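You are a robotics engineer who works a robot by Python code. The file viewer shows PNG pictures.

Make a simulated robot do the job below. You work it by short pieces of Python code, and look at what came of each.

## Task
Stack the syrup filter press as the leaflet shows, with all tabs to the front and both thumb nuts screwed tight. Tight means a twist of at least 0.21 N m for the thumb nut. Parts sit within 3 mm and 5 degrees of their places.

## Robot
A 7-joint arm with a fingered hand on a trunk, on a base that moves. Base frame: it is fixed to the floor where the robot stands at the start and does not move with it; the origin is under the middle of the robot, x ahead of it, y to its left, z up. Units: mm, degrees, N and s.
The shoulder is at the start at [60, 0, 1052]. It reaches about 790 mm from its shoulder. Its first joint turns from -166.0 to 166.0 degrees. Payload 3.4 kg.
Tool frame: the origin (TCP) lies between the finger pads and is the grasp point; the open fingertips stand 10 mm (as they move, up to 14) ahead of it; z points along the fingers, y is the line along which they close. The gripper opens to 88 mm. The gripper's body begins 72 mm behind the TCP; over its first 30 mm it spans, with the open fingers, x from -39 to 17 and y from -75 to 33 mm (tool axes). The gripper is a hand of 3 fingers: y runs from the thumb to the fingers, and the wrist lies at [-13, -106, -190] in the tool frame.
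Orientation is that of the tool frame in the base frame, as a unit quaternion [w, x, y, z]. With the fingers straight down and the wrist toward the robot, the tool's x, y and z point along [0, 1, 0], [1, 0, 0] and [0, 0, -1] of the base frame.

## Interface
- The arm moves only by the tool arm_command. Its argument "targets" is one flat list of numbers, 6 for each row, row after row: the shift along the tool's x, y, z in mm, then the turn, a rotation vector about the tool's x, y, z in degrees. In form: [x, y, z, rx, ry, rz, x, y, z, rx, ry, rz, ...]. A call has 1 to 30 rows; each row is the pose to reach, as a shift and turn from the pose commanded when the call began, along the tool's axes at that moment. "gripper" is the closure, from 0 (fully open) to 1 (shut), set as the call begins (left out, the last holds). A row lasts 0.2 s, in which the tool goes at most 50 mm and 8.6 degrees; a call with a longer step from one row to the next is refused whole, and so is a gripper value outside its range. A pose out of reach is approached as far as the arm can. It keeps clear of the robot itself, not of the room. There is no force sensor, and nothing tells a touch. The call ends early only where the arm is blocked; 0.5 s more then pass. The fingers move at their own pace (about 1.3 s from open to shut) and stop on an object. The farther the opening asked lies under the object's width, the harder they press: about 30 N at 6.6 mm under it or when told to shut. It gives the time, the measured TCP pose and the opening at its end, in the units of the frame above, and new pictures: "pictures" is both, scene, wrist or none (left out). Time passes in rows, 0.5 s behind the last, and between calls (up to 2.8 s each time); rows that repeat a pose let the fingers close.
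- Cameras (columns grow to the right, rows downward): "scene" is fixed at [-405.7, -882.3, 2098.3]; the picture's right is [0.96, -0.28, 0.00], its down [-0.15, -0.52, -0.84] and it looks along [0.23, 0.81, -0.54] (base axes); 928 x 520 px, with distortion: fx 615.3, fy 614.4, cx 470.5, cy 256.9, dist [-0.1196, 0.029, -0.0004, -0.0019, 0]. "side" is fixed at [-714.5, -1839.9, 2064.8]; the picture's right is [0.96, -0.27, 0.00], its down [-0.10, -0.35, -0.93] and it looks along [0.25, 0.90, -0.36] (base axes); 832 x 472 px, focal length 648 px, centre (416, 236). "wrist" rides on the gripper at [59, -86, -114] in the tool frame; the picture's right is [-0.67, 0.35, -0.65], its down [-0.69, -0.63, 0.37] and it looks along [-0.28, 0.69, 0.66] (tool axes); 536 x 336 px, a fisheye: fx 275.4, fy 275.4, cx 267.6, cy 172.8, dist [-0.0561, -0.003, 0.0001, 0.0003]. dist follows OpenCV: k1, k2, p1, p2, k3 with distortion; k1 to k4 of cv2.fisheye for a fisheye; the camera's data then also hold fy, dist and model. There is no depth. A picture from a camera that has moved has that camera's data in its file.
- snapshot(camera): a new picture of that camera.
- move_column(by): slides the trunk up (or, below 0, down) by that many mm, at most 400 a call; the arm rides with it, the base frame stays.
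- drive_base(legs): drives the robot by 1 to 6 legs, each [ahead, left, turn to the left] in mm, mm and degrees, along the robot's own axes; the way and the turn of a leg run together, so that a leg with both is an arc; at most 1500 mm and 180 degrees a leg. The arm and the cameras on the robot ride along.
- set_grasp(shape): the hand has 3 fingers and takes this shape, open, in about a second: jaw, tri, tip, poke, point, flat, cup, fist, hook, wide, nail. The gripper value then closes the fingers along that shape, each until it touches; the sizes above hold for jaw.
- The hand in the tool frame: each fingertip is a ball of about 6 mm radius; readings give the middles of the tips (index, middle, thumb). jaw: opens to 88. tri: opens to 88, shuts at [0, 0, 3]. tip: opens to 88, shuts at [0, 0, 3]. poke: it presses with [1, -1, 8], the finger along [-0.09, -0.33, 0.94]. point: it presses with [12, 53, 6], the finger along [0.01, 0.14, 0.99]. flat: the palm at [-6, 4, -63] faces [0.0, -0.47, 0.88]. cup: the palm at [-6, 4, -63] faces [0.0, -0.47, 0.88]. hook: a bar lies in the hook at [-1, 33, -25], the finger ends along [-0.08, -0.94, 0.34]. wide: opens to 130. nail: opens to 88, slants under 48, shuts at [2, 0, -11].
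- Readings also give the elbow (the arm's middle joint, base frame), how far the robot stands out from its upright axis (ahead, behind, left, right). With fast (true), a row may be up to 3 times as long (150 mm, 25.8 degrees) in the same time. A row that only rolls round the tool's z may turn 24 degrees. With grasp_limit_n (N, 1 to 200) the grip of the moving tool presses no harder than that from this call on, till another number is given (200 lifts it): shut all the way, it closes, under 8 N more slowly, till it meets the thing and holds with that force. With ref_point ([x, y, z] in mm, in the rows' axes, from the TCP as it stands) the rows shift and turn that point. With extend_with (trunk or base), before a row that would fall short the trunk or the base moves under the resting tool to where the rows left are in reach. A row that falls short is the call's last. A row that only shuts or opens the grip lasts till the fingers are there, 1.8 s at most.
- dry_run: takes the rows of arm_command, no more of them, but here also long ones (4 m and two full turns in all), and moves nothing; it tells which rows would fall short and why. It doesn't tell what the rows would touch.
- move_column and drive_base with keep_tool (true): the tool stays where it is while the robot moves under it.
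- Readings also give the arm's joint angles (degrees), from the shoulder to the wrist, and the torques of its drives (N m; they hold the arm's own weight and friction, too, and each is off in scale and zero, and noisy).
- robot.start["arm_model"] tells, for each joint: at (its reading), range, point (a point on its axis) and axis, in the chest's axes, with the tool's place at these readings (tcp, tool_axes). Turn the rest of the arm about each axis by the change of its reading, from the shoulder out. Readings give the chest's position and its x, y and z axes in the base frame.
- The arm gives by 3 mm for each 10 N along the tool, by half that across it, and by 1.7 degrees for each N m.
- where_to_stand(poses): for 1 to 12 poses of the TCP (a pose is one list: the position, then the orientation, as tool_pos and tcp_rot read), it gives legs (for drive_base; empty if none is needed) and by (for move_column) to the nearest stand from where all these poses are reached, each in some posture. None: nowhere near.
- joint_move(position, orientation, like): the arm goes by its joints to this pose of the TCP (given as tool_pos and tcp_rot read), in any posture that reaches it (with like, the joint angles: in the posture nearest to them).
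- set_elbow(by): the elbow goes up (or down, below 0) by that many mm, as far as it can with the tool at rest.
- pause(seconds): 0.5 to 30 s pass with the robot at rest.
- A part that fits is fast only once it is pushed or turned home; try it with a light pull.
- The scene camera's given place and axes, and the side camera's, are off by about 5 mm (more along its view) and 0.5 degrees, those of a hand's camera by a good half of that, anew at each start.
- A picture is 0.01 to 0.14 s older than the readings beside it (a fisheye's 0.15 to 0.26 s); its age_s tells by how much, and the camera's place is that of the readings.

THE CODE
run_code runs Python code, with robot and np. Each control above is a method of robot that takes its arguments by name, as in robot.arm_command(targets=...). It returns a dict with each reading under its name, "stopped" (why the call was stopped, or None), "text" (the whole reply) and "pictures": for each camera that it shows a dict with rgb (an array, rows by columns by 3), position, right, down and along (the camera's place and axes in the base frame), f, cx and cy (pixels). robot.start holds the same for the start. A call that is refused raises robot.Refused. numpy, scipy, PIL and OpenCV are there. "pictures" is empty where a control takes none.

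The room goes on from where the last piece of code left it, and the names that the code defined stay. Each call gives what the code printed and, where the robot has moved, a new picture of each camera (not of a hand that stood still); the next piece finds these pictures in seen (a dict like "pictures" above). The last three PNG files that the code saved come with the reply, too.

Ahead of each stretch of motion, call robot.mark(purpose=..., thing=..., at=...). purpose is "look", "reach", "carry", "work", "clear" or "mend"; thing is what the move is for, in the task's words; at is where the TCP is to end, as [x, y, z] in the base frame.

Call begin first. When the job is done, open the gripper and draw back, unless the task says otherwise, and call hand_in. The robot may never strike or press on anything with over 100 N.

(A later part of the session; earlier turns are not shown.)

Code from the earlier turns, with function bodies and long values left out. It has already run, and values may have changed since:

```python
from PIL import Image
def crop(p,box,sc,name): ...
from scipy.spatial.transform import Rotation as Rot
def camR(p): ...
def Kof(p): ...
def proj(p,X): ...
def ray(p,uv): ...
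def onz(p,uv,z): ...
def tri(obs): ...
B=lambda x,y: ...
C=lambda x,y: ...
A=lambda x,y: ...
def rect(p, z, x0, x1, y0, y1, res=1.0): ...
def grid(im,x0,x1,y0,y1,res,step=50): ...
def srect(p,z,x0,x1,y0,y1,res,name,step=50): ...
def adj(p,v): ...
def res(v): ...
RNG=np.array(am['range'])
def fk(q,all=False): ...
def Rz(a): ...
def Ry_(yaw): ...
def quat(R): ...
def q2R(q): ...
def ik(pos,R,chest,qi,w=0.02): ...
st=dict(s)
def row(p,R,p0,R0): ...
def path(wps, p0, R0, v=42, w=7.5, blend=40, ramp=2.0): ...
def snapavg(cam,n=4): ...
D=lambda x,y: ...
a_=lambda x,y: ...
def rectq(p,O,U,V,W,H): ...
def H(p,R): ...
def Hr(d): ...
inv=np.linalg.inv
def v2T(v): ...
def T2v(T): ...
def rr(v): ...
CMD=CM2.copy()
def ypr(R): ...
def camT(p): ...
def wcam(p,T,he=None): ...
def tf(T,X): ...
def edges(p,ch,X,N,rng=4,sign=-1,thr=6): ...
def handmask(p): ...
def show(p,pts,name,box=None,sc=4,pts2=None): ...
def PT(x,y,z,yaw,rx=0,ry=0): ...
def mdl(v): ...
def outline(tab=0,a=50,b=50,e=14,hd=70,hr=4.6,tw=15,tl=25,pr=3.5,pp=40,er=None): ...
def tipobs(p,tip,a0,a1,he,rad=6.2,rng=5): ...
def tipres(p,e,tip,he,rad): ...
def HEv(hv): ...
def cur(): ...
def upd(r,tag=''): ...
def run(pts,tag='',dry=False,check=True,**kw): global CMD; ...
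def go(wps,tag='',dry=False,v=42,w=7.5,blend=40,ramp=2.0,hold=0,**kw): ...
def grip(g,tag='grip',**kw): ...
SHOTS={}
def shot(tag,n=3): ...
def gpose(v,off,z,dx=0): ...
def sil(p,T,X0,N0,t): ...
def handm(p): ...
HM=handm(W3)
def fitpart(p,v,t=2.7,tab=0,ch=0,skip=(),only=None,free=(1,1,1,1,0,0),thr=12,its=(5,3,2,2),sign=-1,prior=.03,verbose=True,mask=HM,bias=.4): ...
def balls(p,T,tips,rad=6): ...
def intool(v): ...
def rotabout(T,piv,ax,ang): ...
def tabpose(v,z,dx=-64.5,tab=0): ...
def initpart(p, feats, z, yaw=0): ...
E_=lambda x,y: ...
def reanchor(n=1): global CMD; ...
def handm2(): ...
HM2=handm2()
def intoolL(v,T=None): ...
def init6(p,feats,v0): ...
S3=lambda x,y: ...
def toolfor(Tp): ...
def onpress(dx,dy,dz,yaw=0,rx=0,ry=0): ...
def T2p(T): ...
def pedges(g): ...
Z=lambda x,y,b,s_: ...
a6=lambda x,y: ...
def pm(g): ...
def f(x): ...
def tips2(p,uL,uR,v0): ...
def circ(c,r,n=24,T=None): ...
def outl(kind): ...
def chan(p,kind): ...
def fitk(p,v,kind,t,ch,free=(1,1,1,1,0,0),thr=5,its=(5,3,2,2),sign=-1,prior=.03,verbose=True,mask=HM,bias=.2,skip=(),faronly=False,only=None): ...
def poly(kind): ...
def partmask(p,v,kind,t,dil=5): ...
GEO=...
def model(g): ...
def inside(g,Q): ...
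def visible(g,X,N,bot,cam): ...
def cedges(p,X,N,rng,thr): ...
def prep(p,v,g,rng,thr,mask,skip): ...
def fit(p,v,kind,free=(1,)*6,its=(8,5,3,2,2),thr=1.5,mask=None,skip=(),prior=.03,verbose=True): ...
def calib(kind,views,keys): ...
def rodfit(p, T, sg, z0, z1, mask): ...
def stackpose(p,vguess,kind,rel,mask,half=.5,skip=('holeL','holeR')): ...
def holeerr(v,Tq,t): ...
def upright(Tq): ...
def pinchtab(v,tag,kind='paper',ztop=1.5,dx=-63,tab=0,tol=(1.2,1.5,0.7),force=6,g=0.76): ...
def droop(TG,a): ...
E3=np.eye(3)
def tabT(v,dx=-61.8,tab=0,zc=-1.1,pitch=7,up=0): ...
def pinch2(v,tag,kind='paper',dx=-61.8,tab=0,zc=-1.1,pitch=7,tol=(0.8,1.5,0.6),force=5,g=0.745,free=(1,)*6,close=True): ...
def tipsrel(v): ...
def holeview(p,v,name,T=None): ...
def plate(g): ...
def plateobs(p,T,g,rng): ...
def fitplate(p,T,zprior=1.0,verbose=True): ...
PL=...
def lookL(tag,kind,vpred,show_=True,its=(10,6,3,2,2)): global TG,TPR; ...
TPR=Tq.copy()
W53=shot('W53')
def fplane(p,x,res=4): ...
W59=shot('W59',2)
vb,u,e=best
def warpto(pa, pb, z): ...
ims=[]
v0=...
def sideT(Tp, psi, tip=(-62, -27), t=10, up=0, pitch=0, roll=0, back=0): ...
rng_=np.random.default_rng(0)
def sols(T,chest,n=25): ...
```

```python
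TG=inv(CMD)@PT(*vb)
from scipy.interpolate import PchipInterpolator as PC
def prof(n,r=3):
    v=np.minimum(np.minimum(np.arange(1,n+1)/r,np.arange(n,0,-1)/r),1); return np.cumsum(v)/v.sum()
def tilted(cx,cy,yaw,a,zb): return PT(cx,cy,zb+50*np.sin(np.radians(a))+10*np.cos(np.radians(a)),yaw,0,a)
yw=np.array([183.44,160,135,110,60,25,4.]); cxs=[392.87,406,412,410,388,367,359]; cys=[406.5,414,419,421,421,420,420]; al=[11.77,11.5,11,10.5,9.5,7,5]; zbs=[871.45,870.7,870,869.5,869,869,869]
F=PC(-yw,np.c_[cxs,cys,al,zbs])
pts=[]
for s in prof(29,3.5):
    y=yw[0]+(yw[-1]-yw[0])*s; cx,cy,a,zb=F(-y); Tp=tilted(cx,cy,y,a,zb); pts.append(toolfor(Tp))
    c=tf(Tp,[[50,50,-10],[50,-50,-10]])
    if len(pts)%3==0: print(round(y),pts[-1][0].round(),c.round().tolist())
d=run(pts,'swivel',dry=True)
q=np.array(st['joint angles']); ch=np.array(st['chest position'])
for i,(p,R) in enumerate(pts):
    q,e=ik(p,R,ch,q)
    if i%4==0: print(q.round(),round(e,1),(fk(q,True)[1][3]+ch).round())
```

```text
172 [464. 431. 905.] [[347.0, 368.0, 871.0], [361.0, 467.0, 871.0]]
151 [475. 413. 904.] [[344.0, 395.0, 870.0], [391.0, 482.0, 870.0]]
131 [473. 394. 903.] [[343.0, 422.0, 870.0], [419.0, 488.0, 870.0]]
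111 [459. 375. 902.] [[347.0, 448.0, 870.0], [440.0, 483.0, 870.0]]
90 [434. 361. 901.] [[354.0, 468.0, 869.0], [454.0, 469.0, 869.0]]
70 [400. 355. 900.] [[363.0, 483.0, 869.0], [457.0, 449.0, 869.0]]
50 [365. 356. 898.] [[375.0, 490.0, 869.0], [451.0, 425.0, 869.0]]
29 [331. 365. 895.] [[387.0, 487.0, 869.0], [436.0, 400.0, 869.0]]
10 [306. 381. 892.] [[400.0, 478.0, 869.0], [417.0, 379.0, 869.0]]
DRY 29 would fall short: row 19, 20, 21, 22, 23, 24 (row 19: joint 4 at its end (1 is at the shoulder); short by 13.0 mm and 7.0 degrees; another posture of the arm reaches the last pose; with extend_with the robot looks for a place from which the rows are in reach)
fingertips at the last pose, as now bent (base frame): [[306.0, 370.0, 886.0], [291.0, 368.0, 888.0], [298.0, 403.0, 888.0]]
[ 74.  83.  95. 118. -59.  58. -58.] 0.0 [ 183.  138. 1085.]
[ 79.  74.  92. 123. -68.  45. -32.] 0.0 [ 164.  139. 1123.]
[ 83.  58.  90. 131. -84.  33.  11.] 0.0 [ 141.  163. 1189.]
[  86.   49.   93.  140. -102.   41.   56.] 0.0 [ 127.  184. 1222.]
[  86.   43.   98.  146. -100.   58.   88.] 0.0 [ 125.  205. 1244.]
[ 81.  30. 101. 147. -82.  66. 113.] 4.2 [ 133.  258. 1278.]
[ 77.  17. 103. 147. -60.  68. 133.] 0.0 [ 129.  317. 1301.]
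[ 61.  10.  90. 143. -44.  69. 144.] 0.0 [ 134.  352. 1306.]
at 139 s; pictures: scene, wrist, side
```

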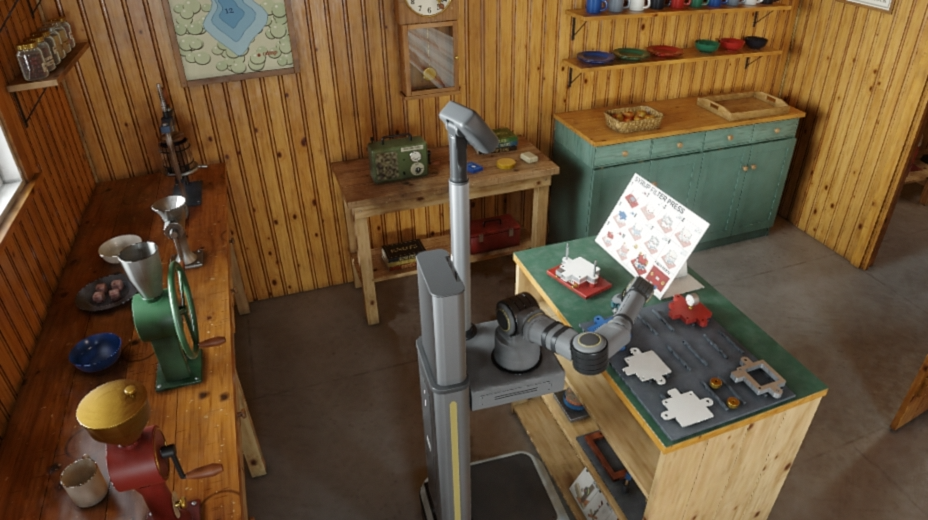

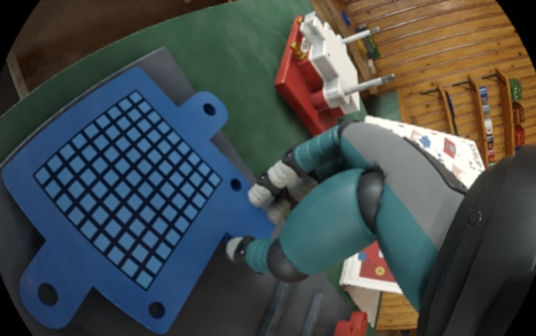

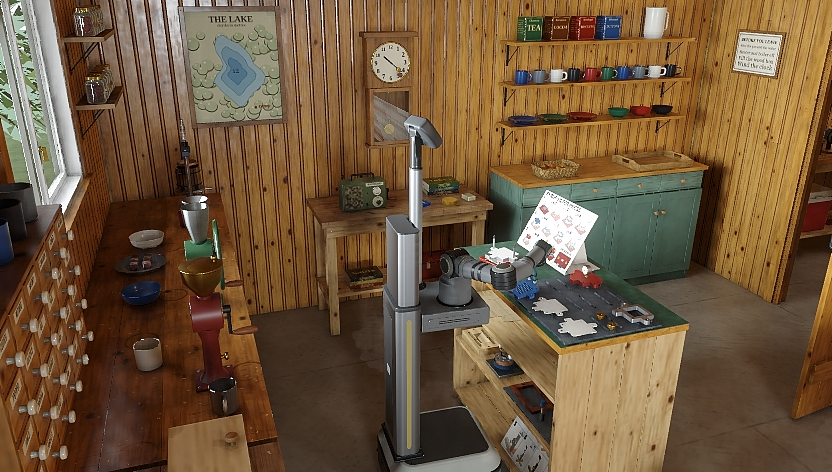

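```python
def swivel(cxs,n=29,r=3.5,cys=cys):
    F=PC(-yw,np.c_[cxs,cys,al,zbs]); P=[]
    for s in prof(n,r):
        y=yw[0]+(yw[-1]-yw[0])*s; cx,cy,a,zb=F(-y); P.append(toolfor(tilted(cx,cy,y,a,zb)))
    return P
def sim(P,ch,q,every=3):
    for i,(p,R) in enumerate(P):
        q,e=ik(p,R,ch,q)
        if i%every==0 or i==len(P)-1: print(i,q.round(),round(e,1),(fk(q,True)[1][3]+ch).round())
    return q
P=swivel([392.87,406,412,414,412,392,359],14,1)
Te=PT(359,420,878,4,0,0); Ts=sideT(Te,85,back=35); Tq=sideT(Te,85)
p1,R1=P[-1]; seq=path([(p1+[-10,-10,25],R1),(Ts[:3,3]+[-15,0,10],Ts[:3,:3]),(Tq[:3,3],Tq[:3,:3])],p1,R1,80,15,10,1)
Tu=sideT(onpress(0,0,103),85)
seq2=path([(Tq[:3,3]+[0,0,110],Tq[:3,:3]),(Tu[:3,3],Tu[:3,:3])],Tq[:3,3],Tq[:3,:3],100,15,10,1)
allp=P+seq+seq2; print(len(P),len(seq),len(seq2))
for dx in (0,-90):
    print(dx); sim(allp,ch+[dx,0,0],np.array(st['joint angles']))
d=run(allp[:30],'t',dry=True)
```

```text
14 8 6
0
0 [ 76.  79.  93. 120. -63.  52. -47.] 0.0 [ 175.  137. 1100.]
3 [ 83.  60.  90. 131. -84.  35.   9.] 0.0 [ 142.  158. 1180.]
6 [  85.   51.   94.  140. -104.   50.   67.] 0.0 [ 133.  181. 1216.]
9 [ 75.  42.  94. 142. -93.  72. 107.] 0.0 [ 158.  219. 1245.]
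12 [ 63.  36.  92. 142. -69.  84. 144.] 0.0 [ 181.  257. 1261.]
15 [ 89.  53. 110. 147. -61.  87. 145.] 8.3 [ 116.  177. 1217.]
18 [118.  82.  97. 146. -58.  78. 113.] 0.0 [ -12.  135. 1092.]
21 [121.  99.  77. 136. -54.  75.  99.] 0.0 [ -24.  141. 1001.]
24 [ 99.  91.  99. 139. -39.  67. 119.] 0.0 [  71.  115. 1052.]
27 [ 47.  82.  95. 115. -43.  51. 130.] 0.0 [ 281.  212. 1088.]
-90
0 [ 60.  82.  91.  96. -61.  57. -55.] 0.0 [ 151.  172. 1086.]
3 [ 65.  64.  82. 108. -79.  38.  -1.] 0.0 [ 122.  177. 1158.]
6 [  65.   50.   79.  119. -100.   47.   60.] 0.0 [ 109.  206. 1210.]
9 [ 56.  44.  76. 122. -93.  70.  99.] 0.0 [ 123.  240. 1231.]
12 [ 47.  42.  74. 122. -75.  87. 135.] 0.0 [ 139.  268. 1237.]
15 [ 73.  46.  93. 130. -63.  82. 138.] 0.0 [  78.  209. 1232.]
18 [ 97.  74.  91. 127. -55.  72. 113.] 0.0 [  -5.  125. 1122.]
21 [ 99.  96.  80. 119. -47.  69.  99.] 0.0 [ -17.  116. 1018.]
24 [ 82.  86.  96. 119. -37.  66. 114.] 0.0 [  62.  125. 1071.]
27 [ 36.  83.  92.  91. -39.  61. 119.] 0.0 [ 220.  253. 1082.]
DRY 28 would fall short: row 15, 16, 17, 18, 19, 20 (row 15: joint 4 at its end (1 is at the shoulder); short by 29.0 mm and 350.0 degrees; another posture of the arm reaches the last pose; with extend_with the robot looks for a place from which the rows are in reach)
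fingertips at the last pose, as now bent (base frame): [[392.0, 679.0, 977.0], [377.0, 674.0, 977.0], [386.0, 675.0, 1011.0]]
at 139 s; pictures: scene, wrist, side
```

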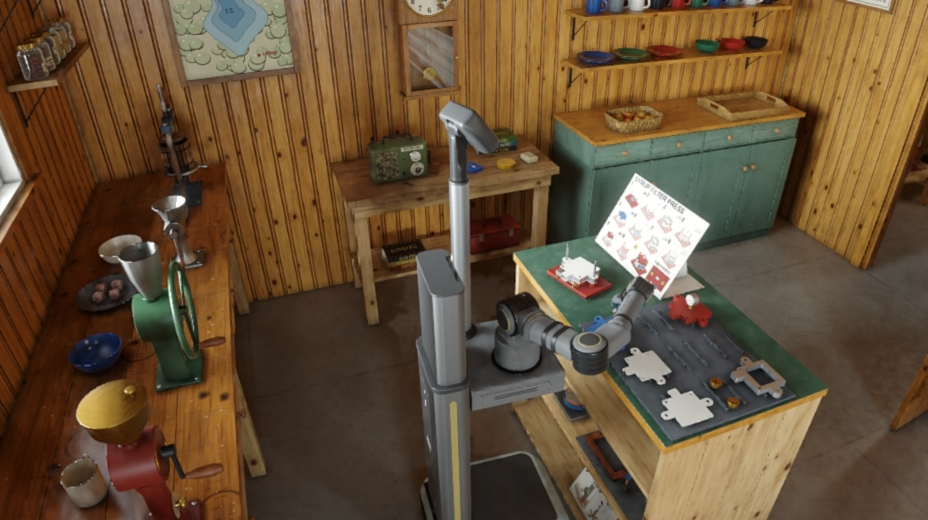

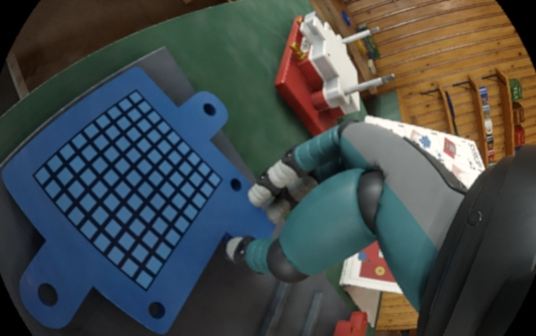

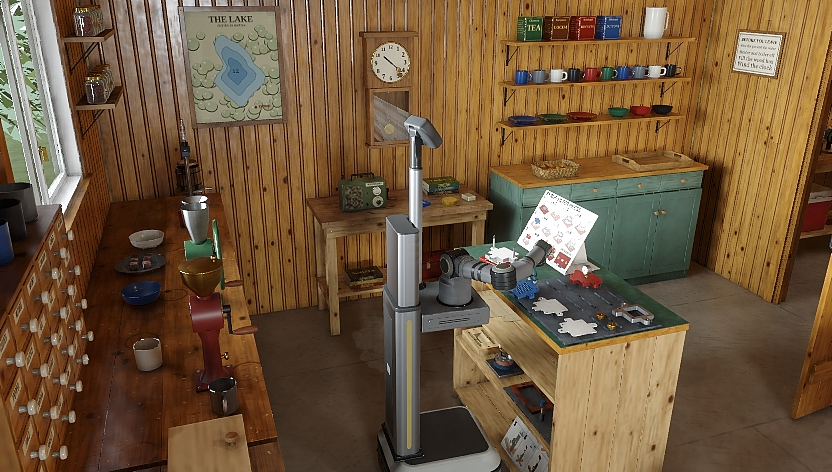

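```python
robot.mark(purpose='carry',thing='blue plate',at=[300.,388.,890.])
r=robot.drive_base(legs=[[-90,0,0]],keep_tool=True); upd(r,'drive'); print(r['text'][:200],st['robot x, y, heading'],st['elbow'])
W60=shot('W60',2); vb,u,e=fit(W60,T2p(CMD@TG),'blue',mask=HM2,its=(12,8,5,3,2,2)); print(intoolL(vb)); tipsrel(vb)
show(W60,u,'a.png',(0,0,400,336),3,balls(W60,CMD,st['fingertips']))
```

```text
drive | t 141.1 cmd [450.49 439.43 905.94] [ 93.79  -0.02 -12.35] dev [-1.1 -0.2  0.3  0.  -0.4  0. ] w 19.0 q [58.2, 85.4, 93.0, 93.9, -57.6, 64.3, -68.1] tq [-0.27, -7.93, 8.84, -0.96, 0.54, -0.41, 0.02] 
clock: 141.1
tool_pos: [449.4, 439.2, 906.2]
tcp_rot: [0.111, -0.033, 0.993, 0.004]
grip_width: 19.0
shape: jaw
fingertips: [[6.4, 16.1, 4.2], [-10.1, 16.3, 3.0], [-0.6, -17.5, 1.8]]
joint angles: [58 [-72.8, 378.1, 0.1] [155.0, 175.2, 1077.1]
fit blue [ 393.01  406.4   890.66 -176.46    0.2    12.49    0.5 ] n 151 mad 0.12
[ 61.43 -29.16   2.18   0.27  -0.14   0.22]
tips in part [[-54.8, -45.5, -1.9], [-71.4, -45.7, -0.8], [-62.0, -11.9, 0.3]]
at 141 s; pictures: scene, wrist, side, a.png
```

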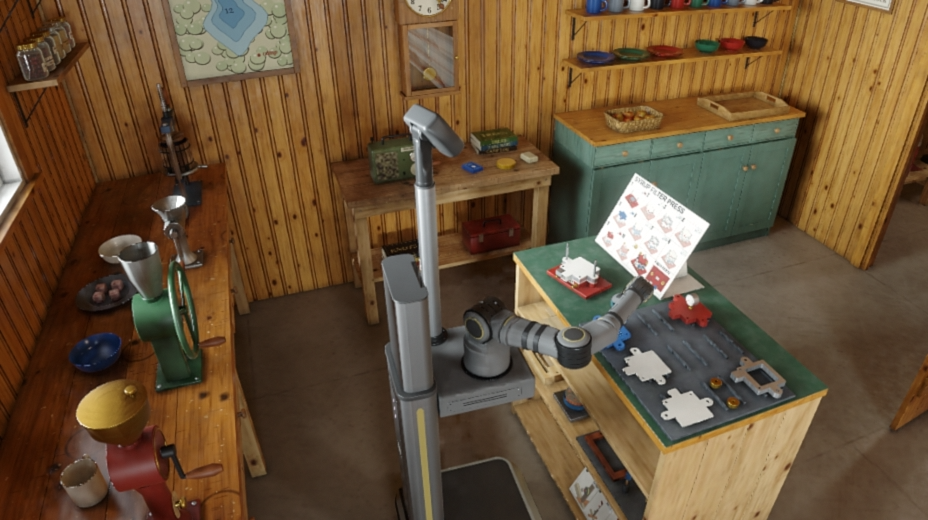

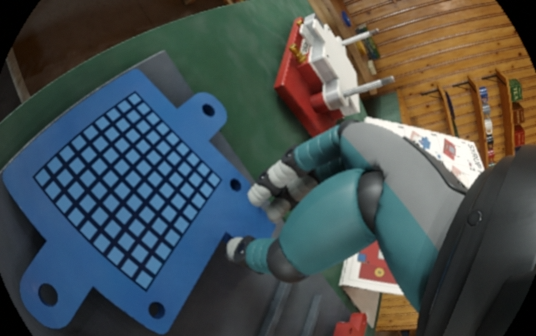

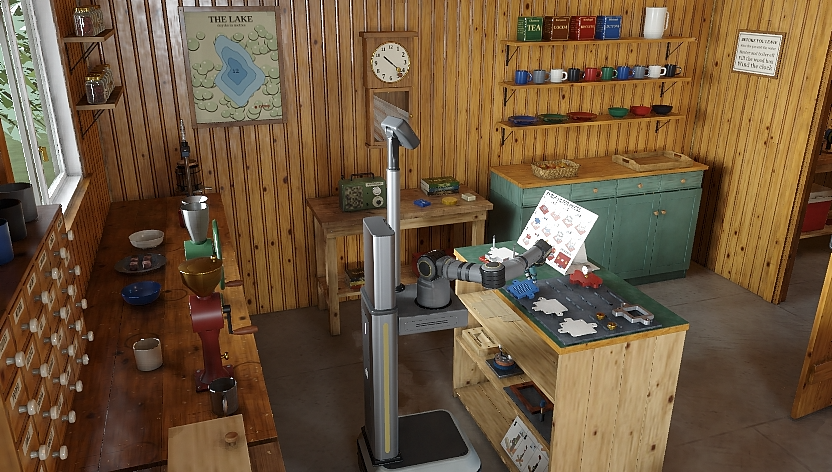

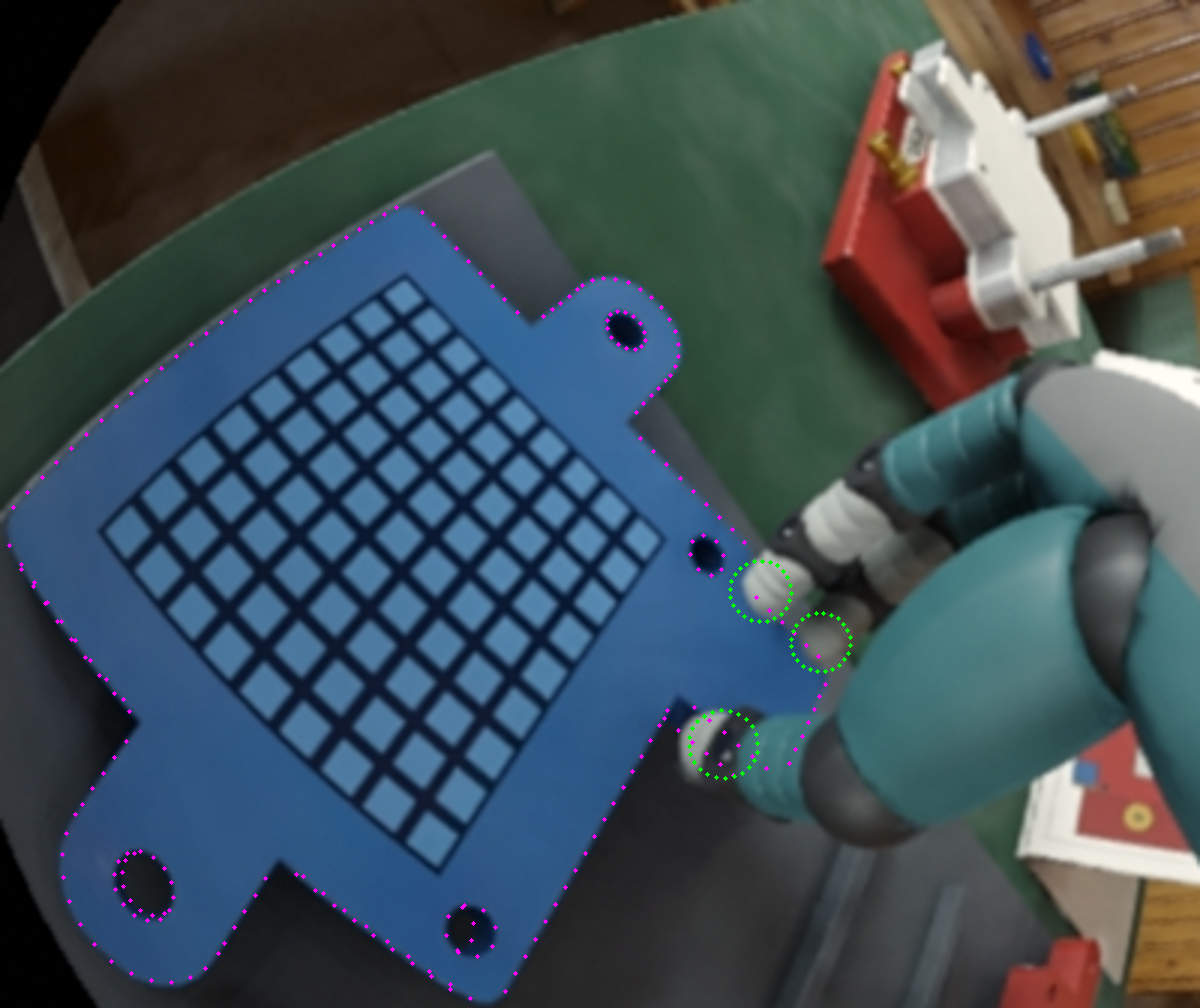

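```python
TG=inv(CMD)@PT(*vb)
zb0=vb[2]-50*np.sin(np.radians(vb[5]))-10*np.cos(np.radians(vb[5])); print(zb0)
yw[0]=vb[3]%360; al=[vb[5],12,11.3,10.6,9.5,7,5]; zbs=[zb0,869.8,869.5,869.2,869,869,869]; cys=[vb[1],413,417,419,419,419,419]
P=swivel([vb[0],406,412,412,398,376,360],30,3.5,cys)
run(P,'swivel'); print(st['elbow'])
W61=shot('W61',2); vb,u,e=fit(W61,T2p(CMD@TG),'blue',mask=HM2,its=(14,10,6,3,2,2)); print(intoolL(vb)); tipsrel(vb)
show(W61,u,'a.png',(0,0,536,336),2.5,balls(W61,CMD,st['fingertips']))
srect(W61,868,260,520,280,560,.4,'b.png',20)
```

```text
870.0798186329168
swivel | t 147.9 cmd [301.3  385.44 890.83] [-85.76  -0.25  -4.86] dev [-2.4 -2.6 -1.5 -0.  -0.5  0. ] w 19.1 q [42.5, 36.1, 70.0, 125.5, -64.8, 84.1, 148.1] tq [0.28, -5.79, 4.13, -3.28, -0.29, 0.47, 0.05] 
[131.8, 290.6, 1259.1]
fit blue [358.79 420.61 883.94   5.62   0.09   4.33   0.46] n 147 mad 0.11
[ 60.29 -30.86   1.65   0.23   0.53  -1.4 ]
tips in part [[-56.5, -45.5, -0.5], [-70.6, -46.5, -0.2], [-61.7, -11.0, 0.6]]
at 148 s; pictures: scene, wrist, side, a.png, b.png
```

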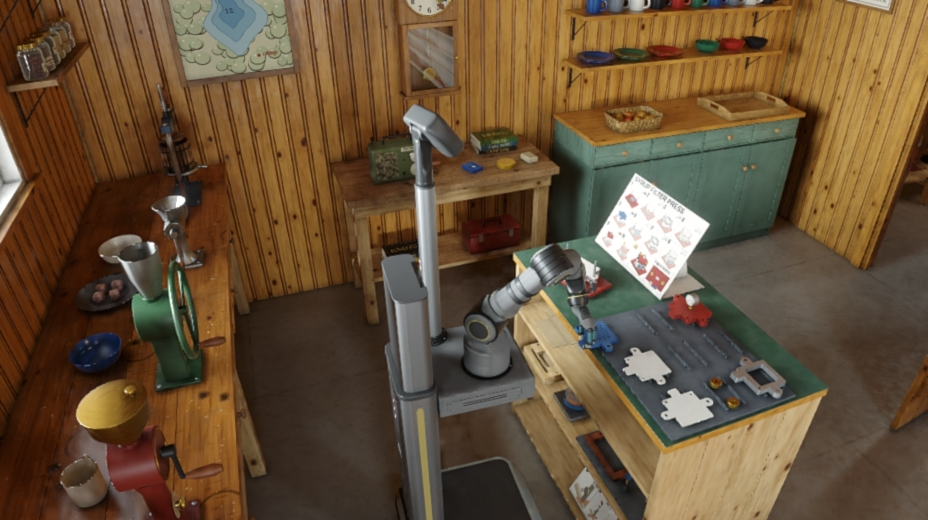

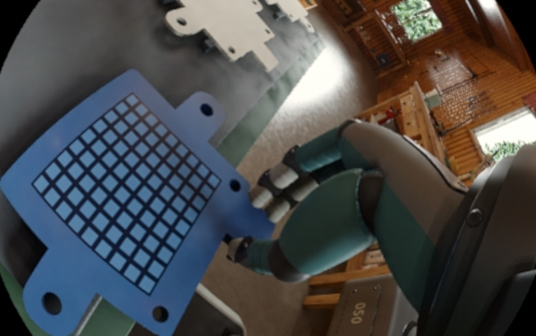

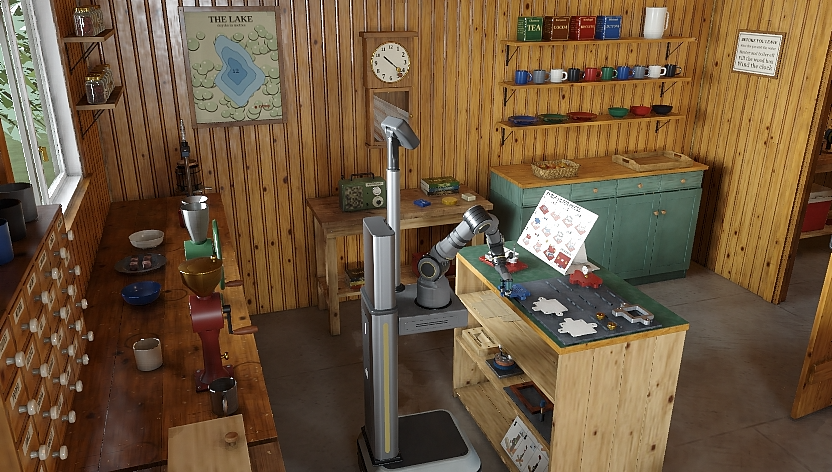

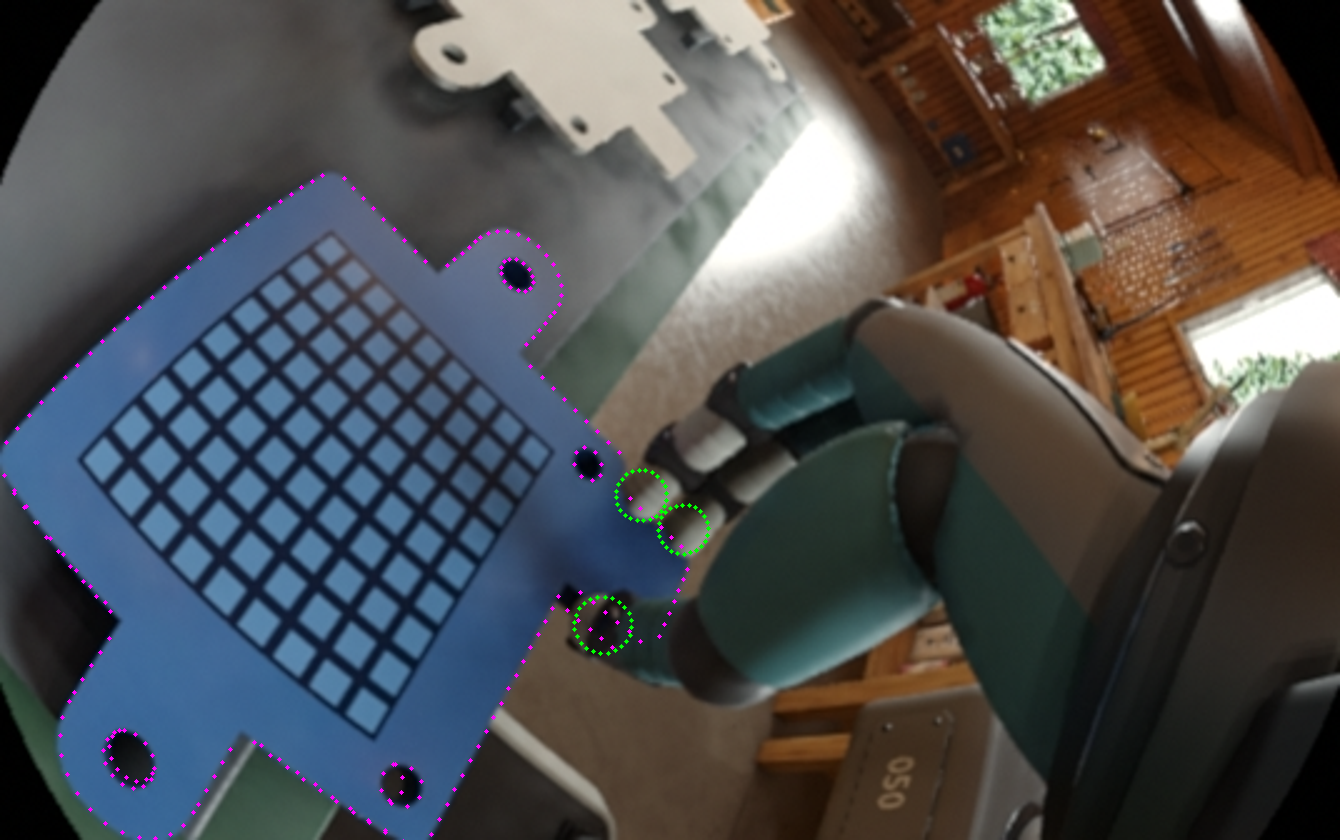

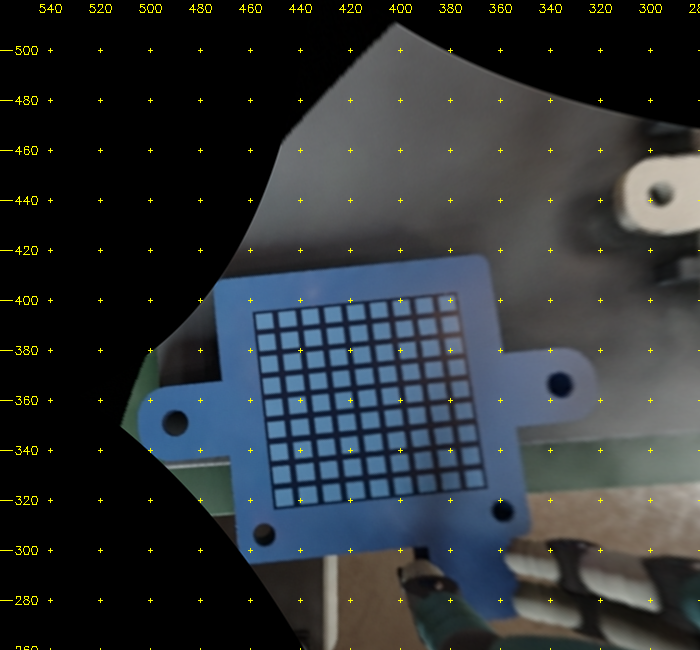

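```python
TG=inv(CMD)@PT(*vb)
Tf=PT(*vb)@H([50,0,-10],E3)@PT(0,0,0,0,0,-vb[5]-.3)@H([-50,0,10],E3); print(T2p(Tf))
go([toolfor(Tf)],'layB',v=4,w=2.5,ramp=1)
robot.mark(purpose='reach',thing='blue plate',at=[float(x) for x in sideT(Tf,85)[:3,3]])
grip(0.47)
W62=shot('W62',2); vb,u,e=fit(W62,T2p(Tf),'blue',mask=HM2,its=(10,6,3,2,2)); tipsrel(vb)
show(W62,u,'a.png',(0,0,536,336),2.5,balls(W62,CMD,st['fingertips']))
```

```text
[357.85 420.52 879.93   5.61   0.09  -0.3 ]
layB | t 149.1 cmd [299.99 385.32 881.9 ] [-85.78  -0.14  -0.23] dev [-3.3  0.3 -0.1 -0.1 -0.6  0.1] w 19.1 q [43.7, 35.2, 70.9, 129.6, -68.0, 80.4, 154.2] tq [0.21, -4.55, 3.91, -3.04, -0.25, 0.33, 0.09] 
grip | t 150.4 cmd [299.99 385.32 881.9 ] [-85.78  -0.14  -0.23] dev [-3.6  0.6 -0.2 -0.1 -0.6  0.1] w 45.4 q [43.8, 35.3, 71.0, 129.7, -68.0, 80.5, 154.2] tq [-0.12, -4.66, 3.77, -3.15, -0.25, 0.32, 0.04] 
[[5.6, 28.5, 4.4], [-9.2, 29.0, 4.4], [0.1, -30.0, 1.5]]
fit blue [358.71 419.69 879.46   4.74  -0.04   0.44   0.51] n 155 mad 0.11
tips in part [[-56.0, -58.0, -2.4], [-70.8, -58.3, -2.4], [-61.0, 0.6, 0.4]]
at 150 s; pictures: scene, wrist, side, a.png
```

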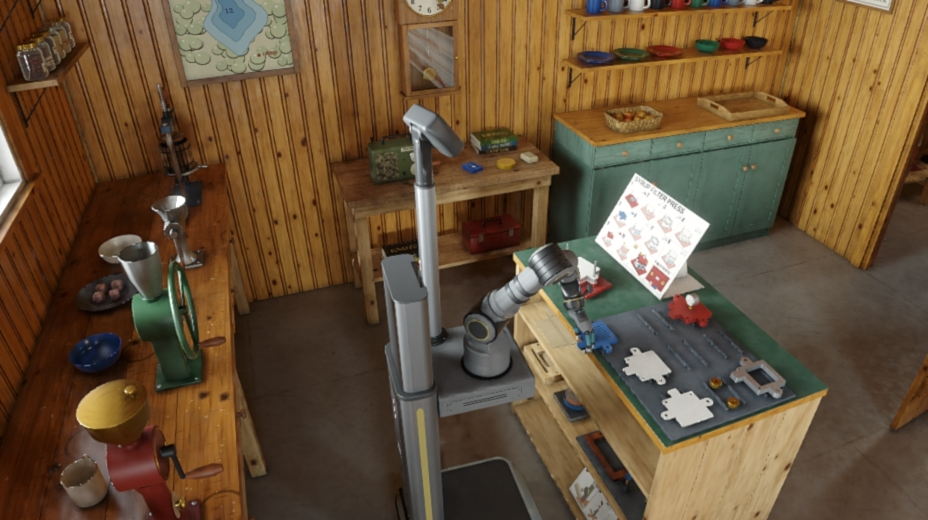

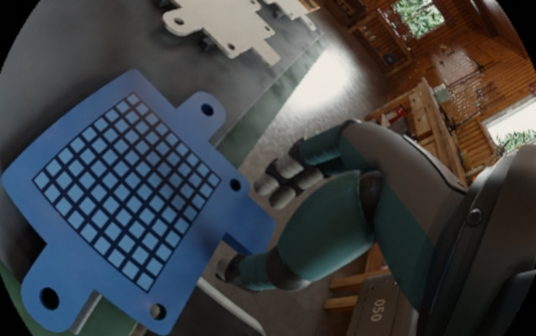

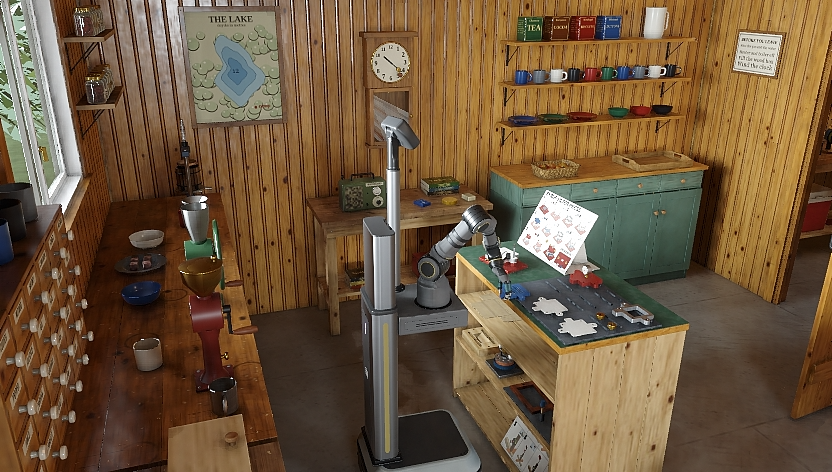

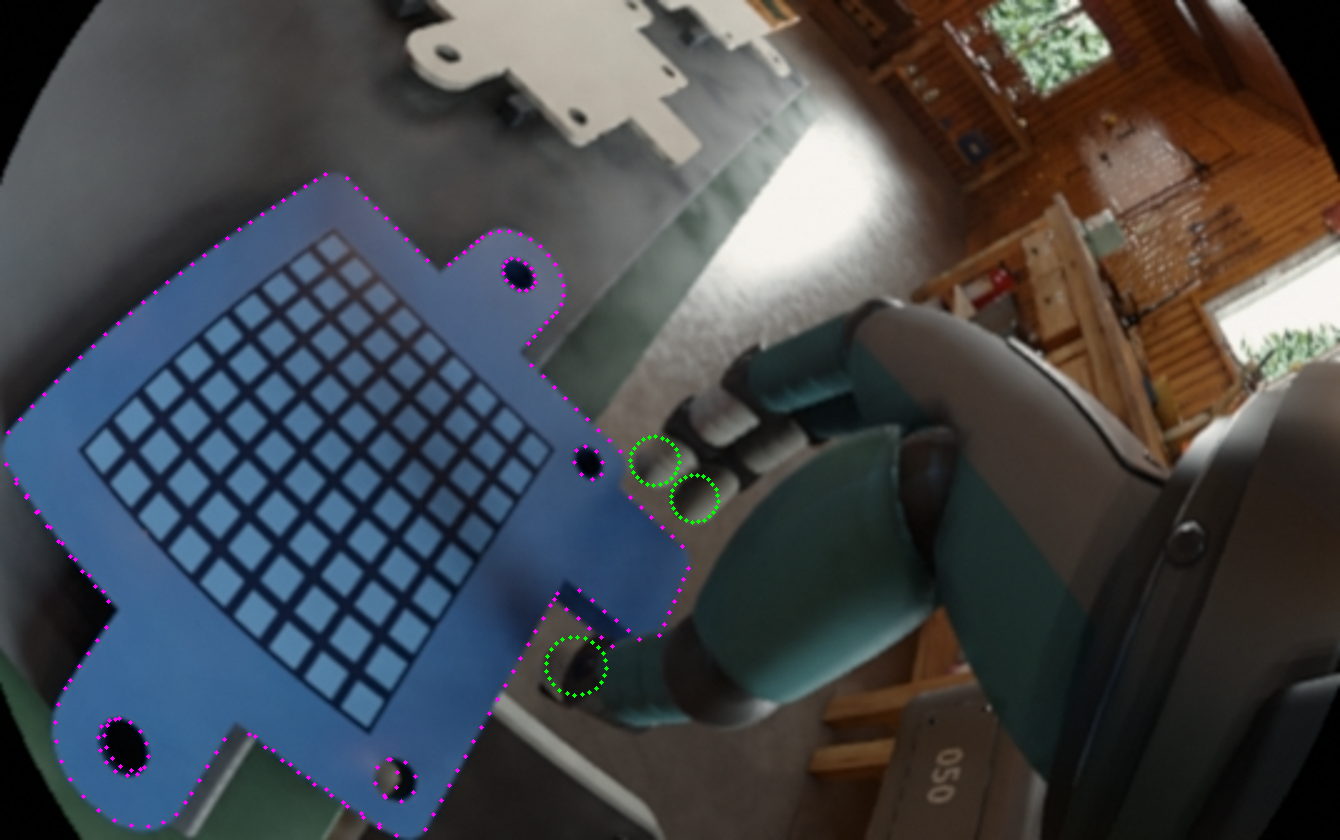

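```python
Tp=PT(*vb); PSI=78; TIP=(-62.5,-25)
Ta=CMD@H([-10,0,0],E3); Tb=sideT(Tp,PSI,(TIP[0]-12,TIP[1]-4))
Rm=Rot.from_matrix(Ta[:3,:3].T@Tb[:3,:3]).as_rotvec()
def mid(s,out): 
    R=Ta[:3,:3]@Rot.from_rotvec(Rm*s).as_matrix(); c=tf(Tp,[[-62.5-out,-28-1*s,-2-3*s]])[0]; return c-R@[0,0,3],R
wps=[mid(.04,9),mid(.25,16),mid(.6,16),(Tb[:3,3],Tb[:3,:3])]
go(wps,'side',dry=True,v=10,w=6.5,blend=8)
P=path(wps,*cur(),10,6.5,8,2); print(len(P)); sim(P,np.array(st['chest position']),np.array(st['joint angles']))
for p,R in P[::2]: print(tf(inv(Tp)@H(p,R),st['fingertips']).round().tolist())
```

```text
DRY 17 every row is in reach
fingertips at the last pose, as now bent (base frame): [[290.0, 384.0, 845.0], [276.0, 385.0, 845.0], [285.0, 382.0, 904.0]]
17
0 [ 45.  35.  72. 130. -67.  80. 153.] 0.0 [ 125.  288. 1260.]
3 [ 67.  37.  85. 135. -64.  69. 147.] 0.0 [  82.  245. 1261.]
6 [ 85.  48.  91. 137. -61.  62. 136.] 0.0 [  41.  189. 1230.]
9 [ 95.  61.  89. 136. -57.  58. 123.] 0.0 [   5.  147. 1179.]
12 [101.  75.  83. 132. -51.  58. 111.] 0.0 [ -23.  123. 1117.]
15 [104.  88.  77. 126. -45.  60. 100.] 0.0 [ -43.  117. 1054.]
16 [105.  90.  76. 125. -44.  61.  99.] 0.0 [ -45.  117. 1047.]
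[[-59.0, -58.0, -3.0], [-74.0, -58.0, -3.0], [-64.0, 1.0, 1.0]]
[[-69.0, -56.0, -9.0], [-84.0, -56.0, -9.0], [-73.0, 1.0, 4.0]]
[[-73.0, -54.0, -15.0], [-88.0, -54.0, -15.0], [-77.0, -1.0, 10.0]]
[[-74.0, -52.0, -20.0], [-89.0, -51.0, -21.0], [-77.0, -4.0, 15.0]]
[[-74.0, -48.0, -25.0], [-89.0, -46.0, -26.0], [-77.0, -9.0, 19.0]]
[[-73.0, -43.0, -29.0], [-88.0, -41.0, -30.0], [-77.0, -14.0, 22.0]]
[[-72.0, -38.0, -32.0], [-86.0, -35.0, -32.0], [-76.0, -20.0, 24.0]]
[[-70.0, -32.0, -33.0], [-84.0, -29.0, -34.0], [-75.0, -27.0, 25.0]]
[[-69.0, -29.0, -34.0], [-83.0, -26.0, -34.0], [-75.0, -30.0, 25.0]]
at 150 s; pictures: scene, wrist, side
```

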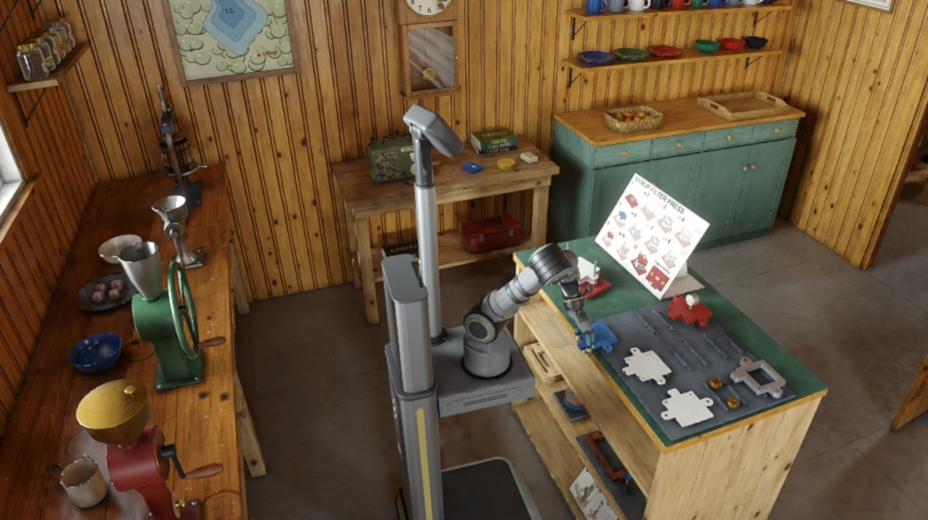

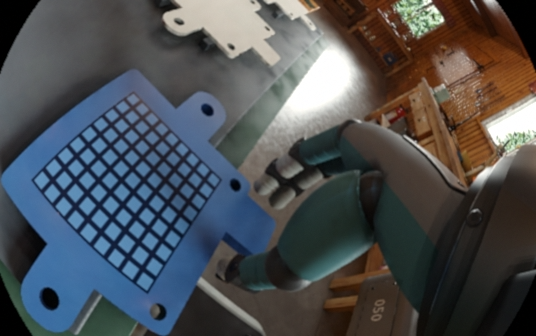

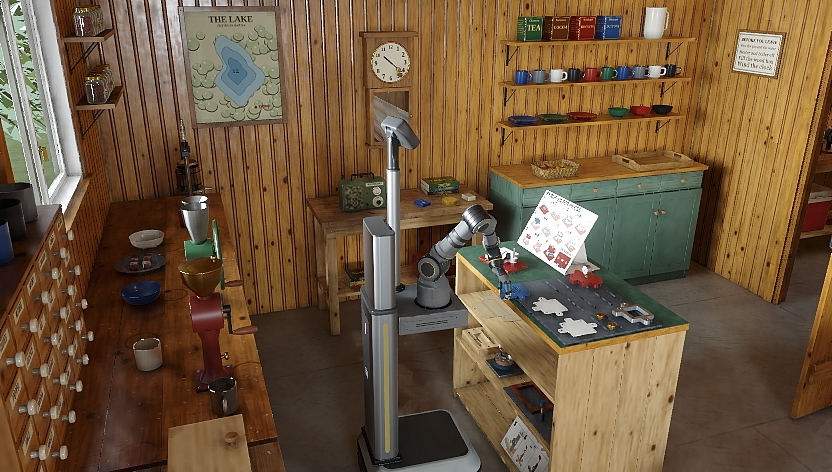

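```python
go(wps,'side',v=10,w=6.5,blend=8); print(st['elbow'])
W63=shot('W63',2); vb,u,e=fit(W63,vb,'blue',mask=HM2,its=(16,12,8,5,3,2,2)); tipsrel(vb)
show(W63,u,'a.png',(0,0,536,336),2.5,balls(W63,CMD,st['fingertips']))
```

```text
side | t 154.3 cmd [286.45 381.65 875.05] [-170.29   89.56  -73.04] dev [-3.5  0.1 -2.7  0.1 -0.6 -0. ] w 45.5 q [104.8, 87.3, 74.9, 125.3, -41.6, 59.2, 95.5] tq [0.08, -4.94, 6.43, 0.22, 0.68, 0.0, -0.1] 
[-44.6, 116.4, 1056.3]
fit blue [358.42 420.07 881.14   4.39   0.27   0.6    0.5 ] n 222 mad 0.14
tips in part [[-68.2, -29.8, -35.2], [-82.7, -26.8, -35.8], [-73.9, -29.1, 23.7]]
at 154 s; pictures: scene, wrist, side, a.png
```

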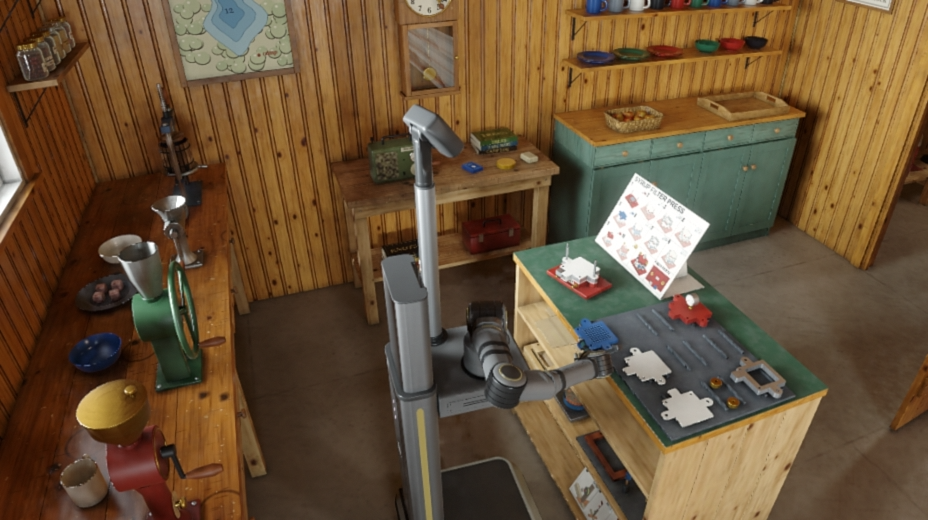

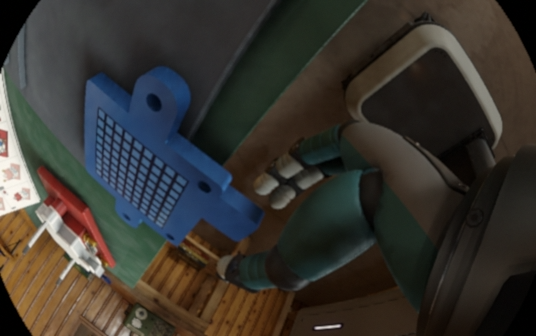

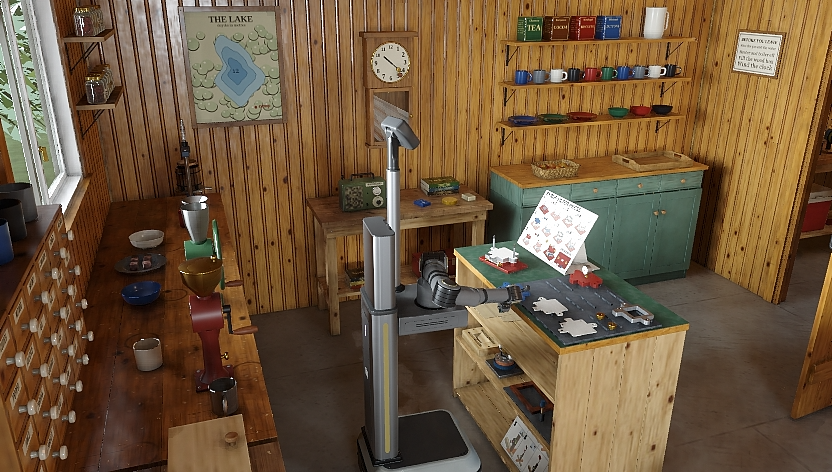

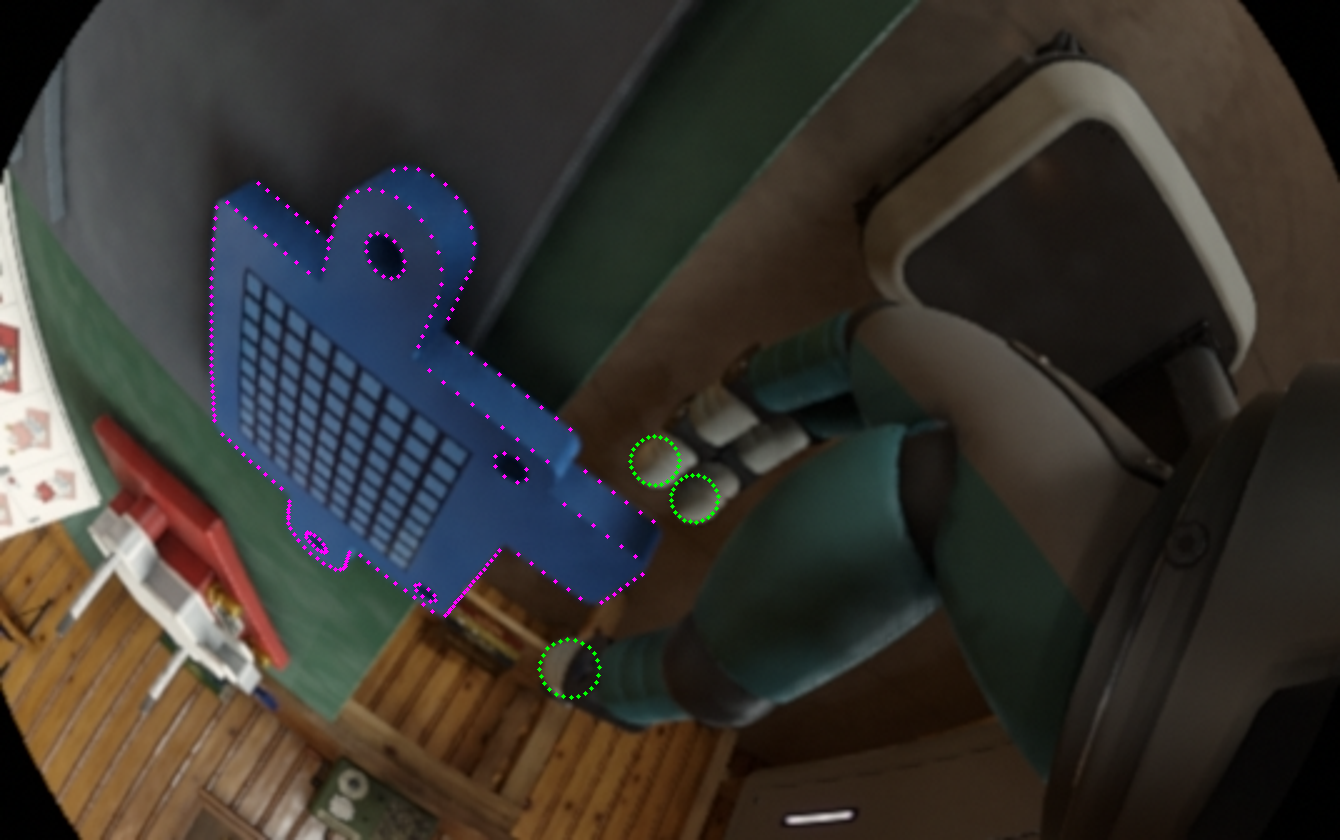

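```python
calib('blue',[(W63,vb,HM2)],['t']); GEO['blue']['t']=10.0
Tg=sideT(PT(*vb),PSI,TIP)
go([(Tg[:3,3],Tg[:3,:3])],'inB',v=5,ramp=1,gripper=0.72)
W64=shot('W64',2); vb,u,e=fit(W64,vb,'blue',mask=HM2,its=(8,5,3,2,2)); tipsrel(vb)
Tg=sideT(PT(*vb),PSI,TIP); print('off',Tg[:3,3]-CMD[:3,3])
show(W64,u,'a.png',(0,0,536,336),2.5,balls(W64,CMD,st['fingertips']))
```

```text
[[358.42 420.15 881.13   4.4    0.27   0.59]] {'t': 10.2, 'bias': 0.45} 0.12478439638080076
inB | t 155.7 cmd [297.57 387.41 876.67] [ 160.19   89.35 -102.2 ] dev [-2.8 -2.9 -1.1  0.  -0.3 -0. ] w 24.0 q [102.3, 88.0, 75.7, 124.0, -41.8, 58.8, 97.7] tq [0.03, -5.7, 7.11, 0.37, 0.59, -0.1, -0.06] 
fit blue [358.35 420.7  880.27   4.44   0.03   0.11   0.57] n 211 mad 0.15
tips in part [[-57.6, -26.8, -21.4], [-72.1, -23.9, -21.8], [-62.3, -26.5, 15.4]]
off [-0.    0.56 -1.29]
at 156 s; pictures: scene, wrist, side, a.png
```

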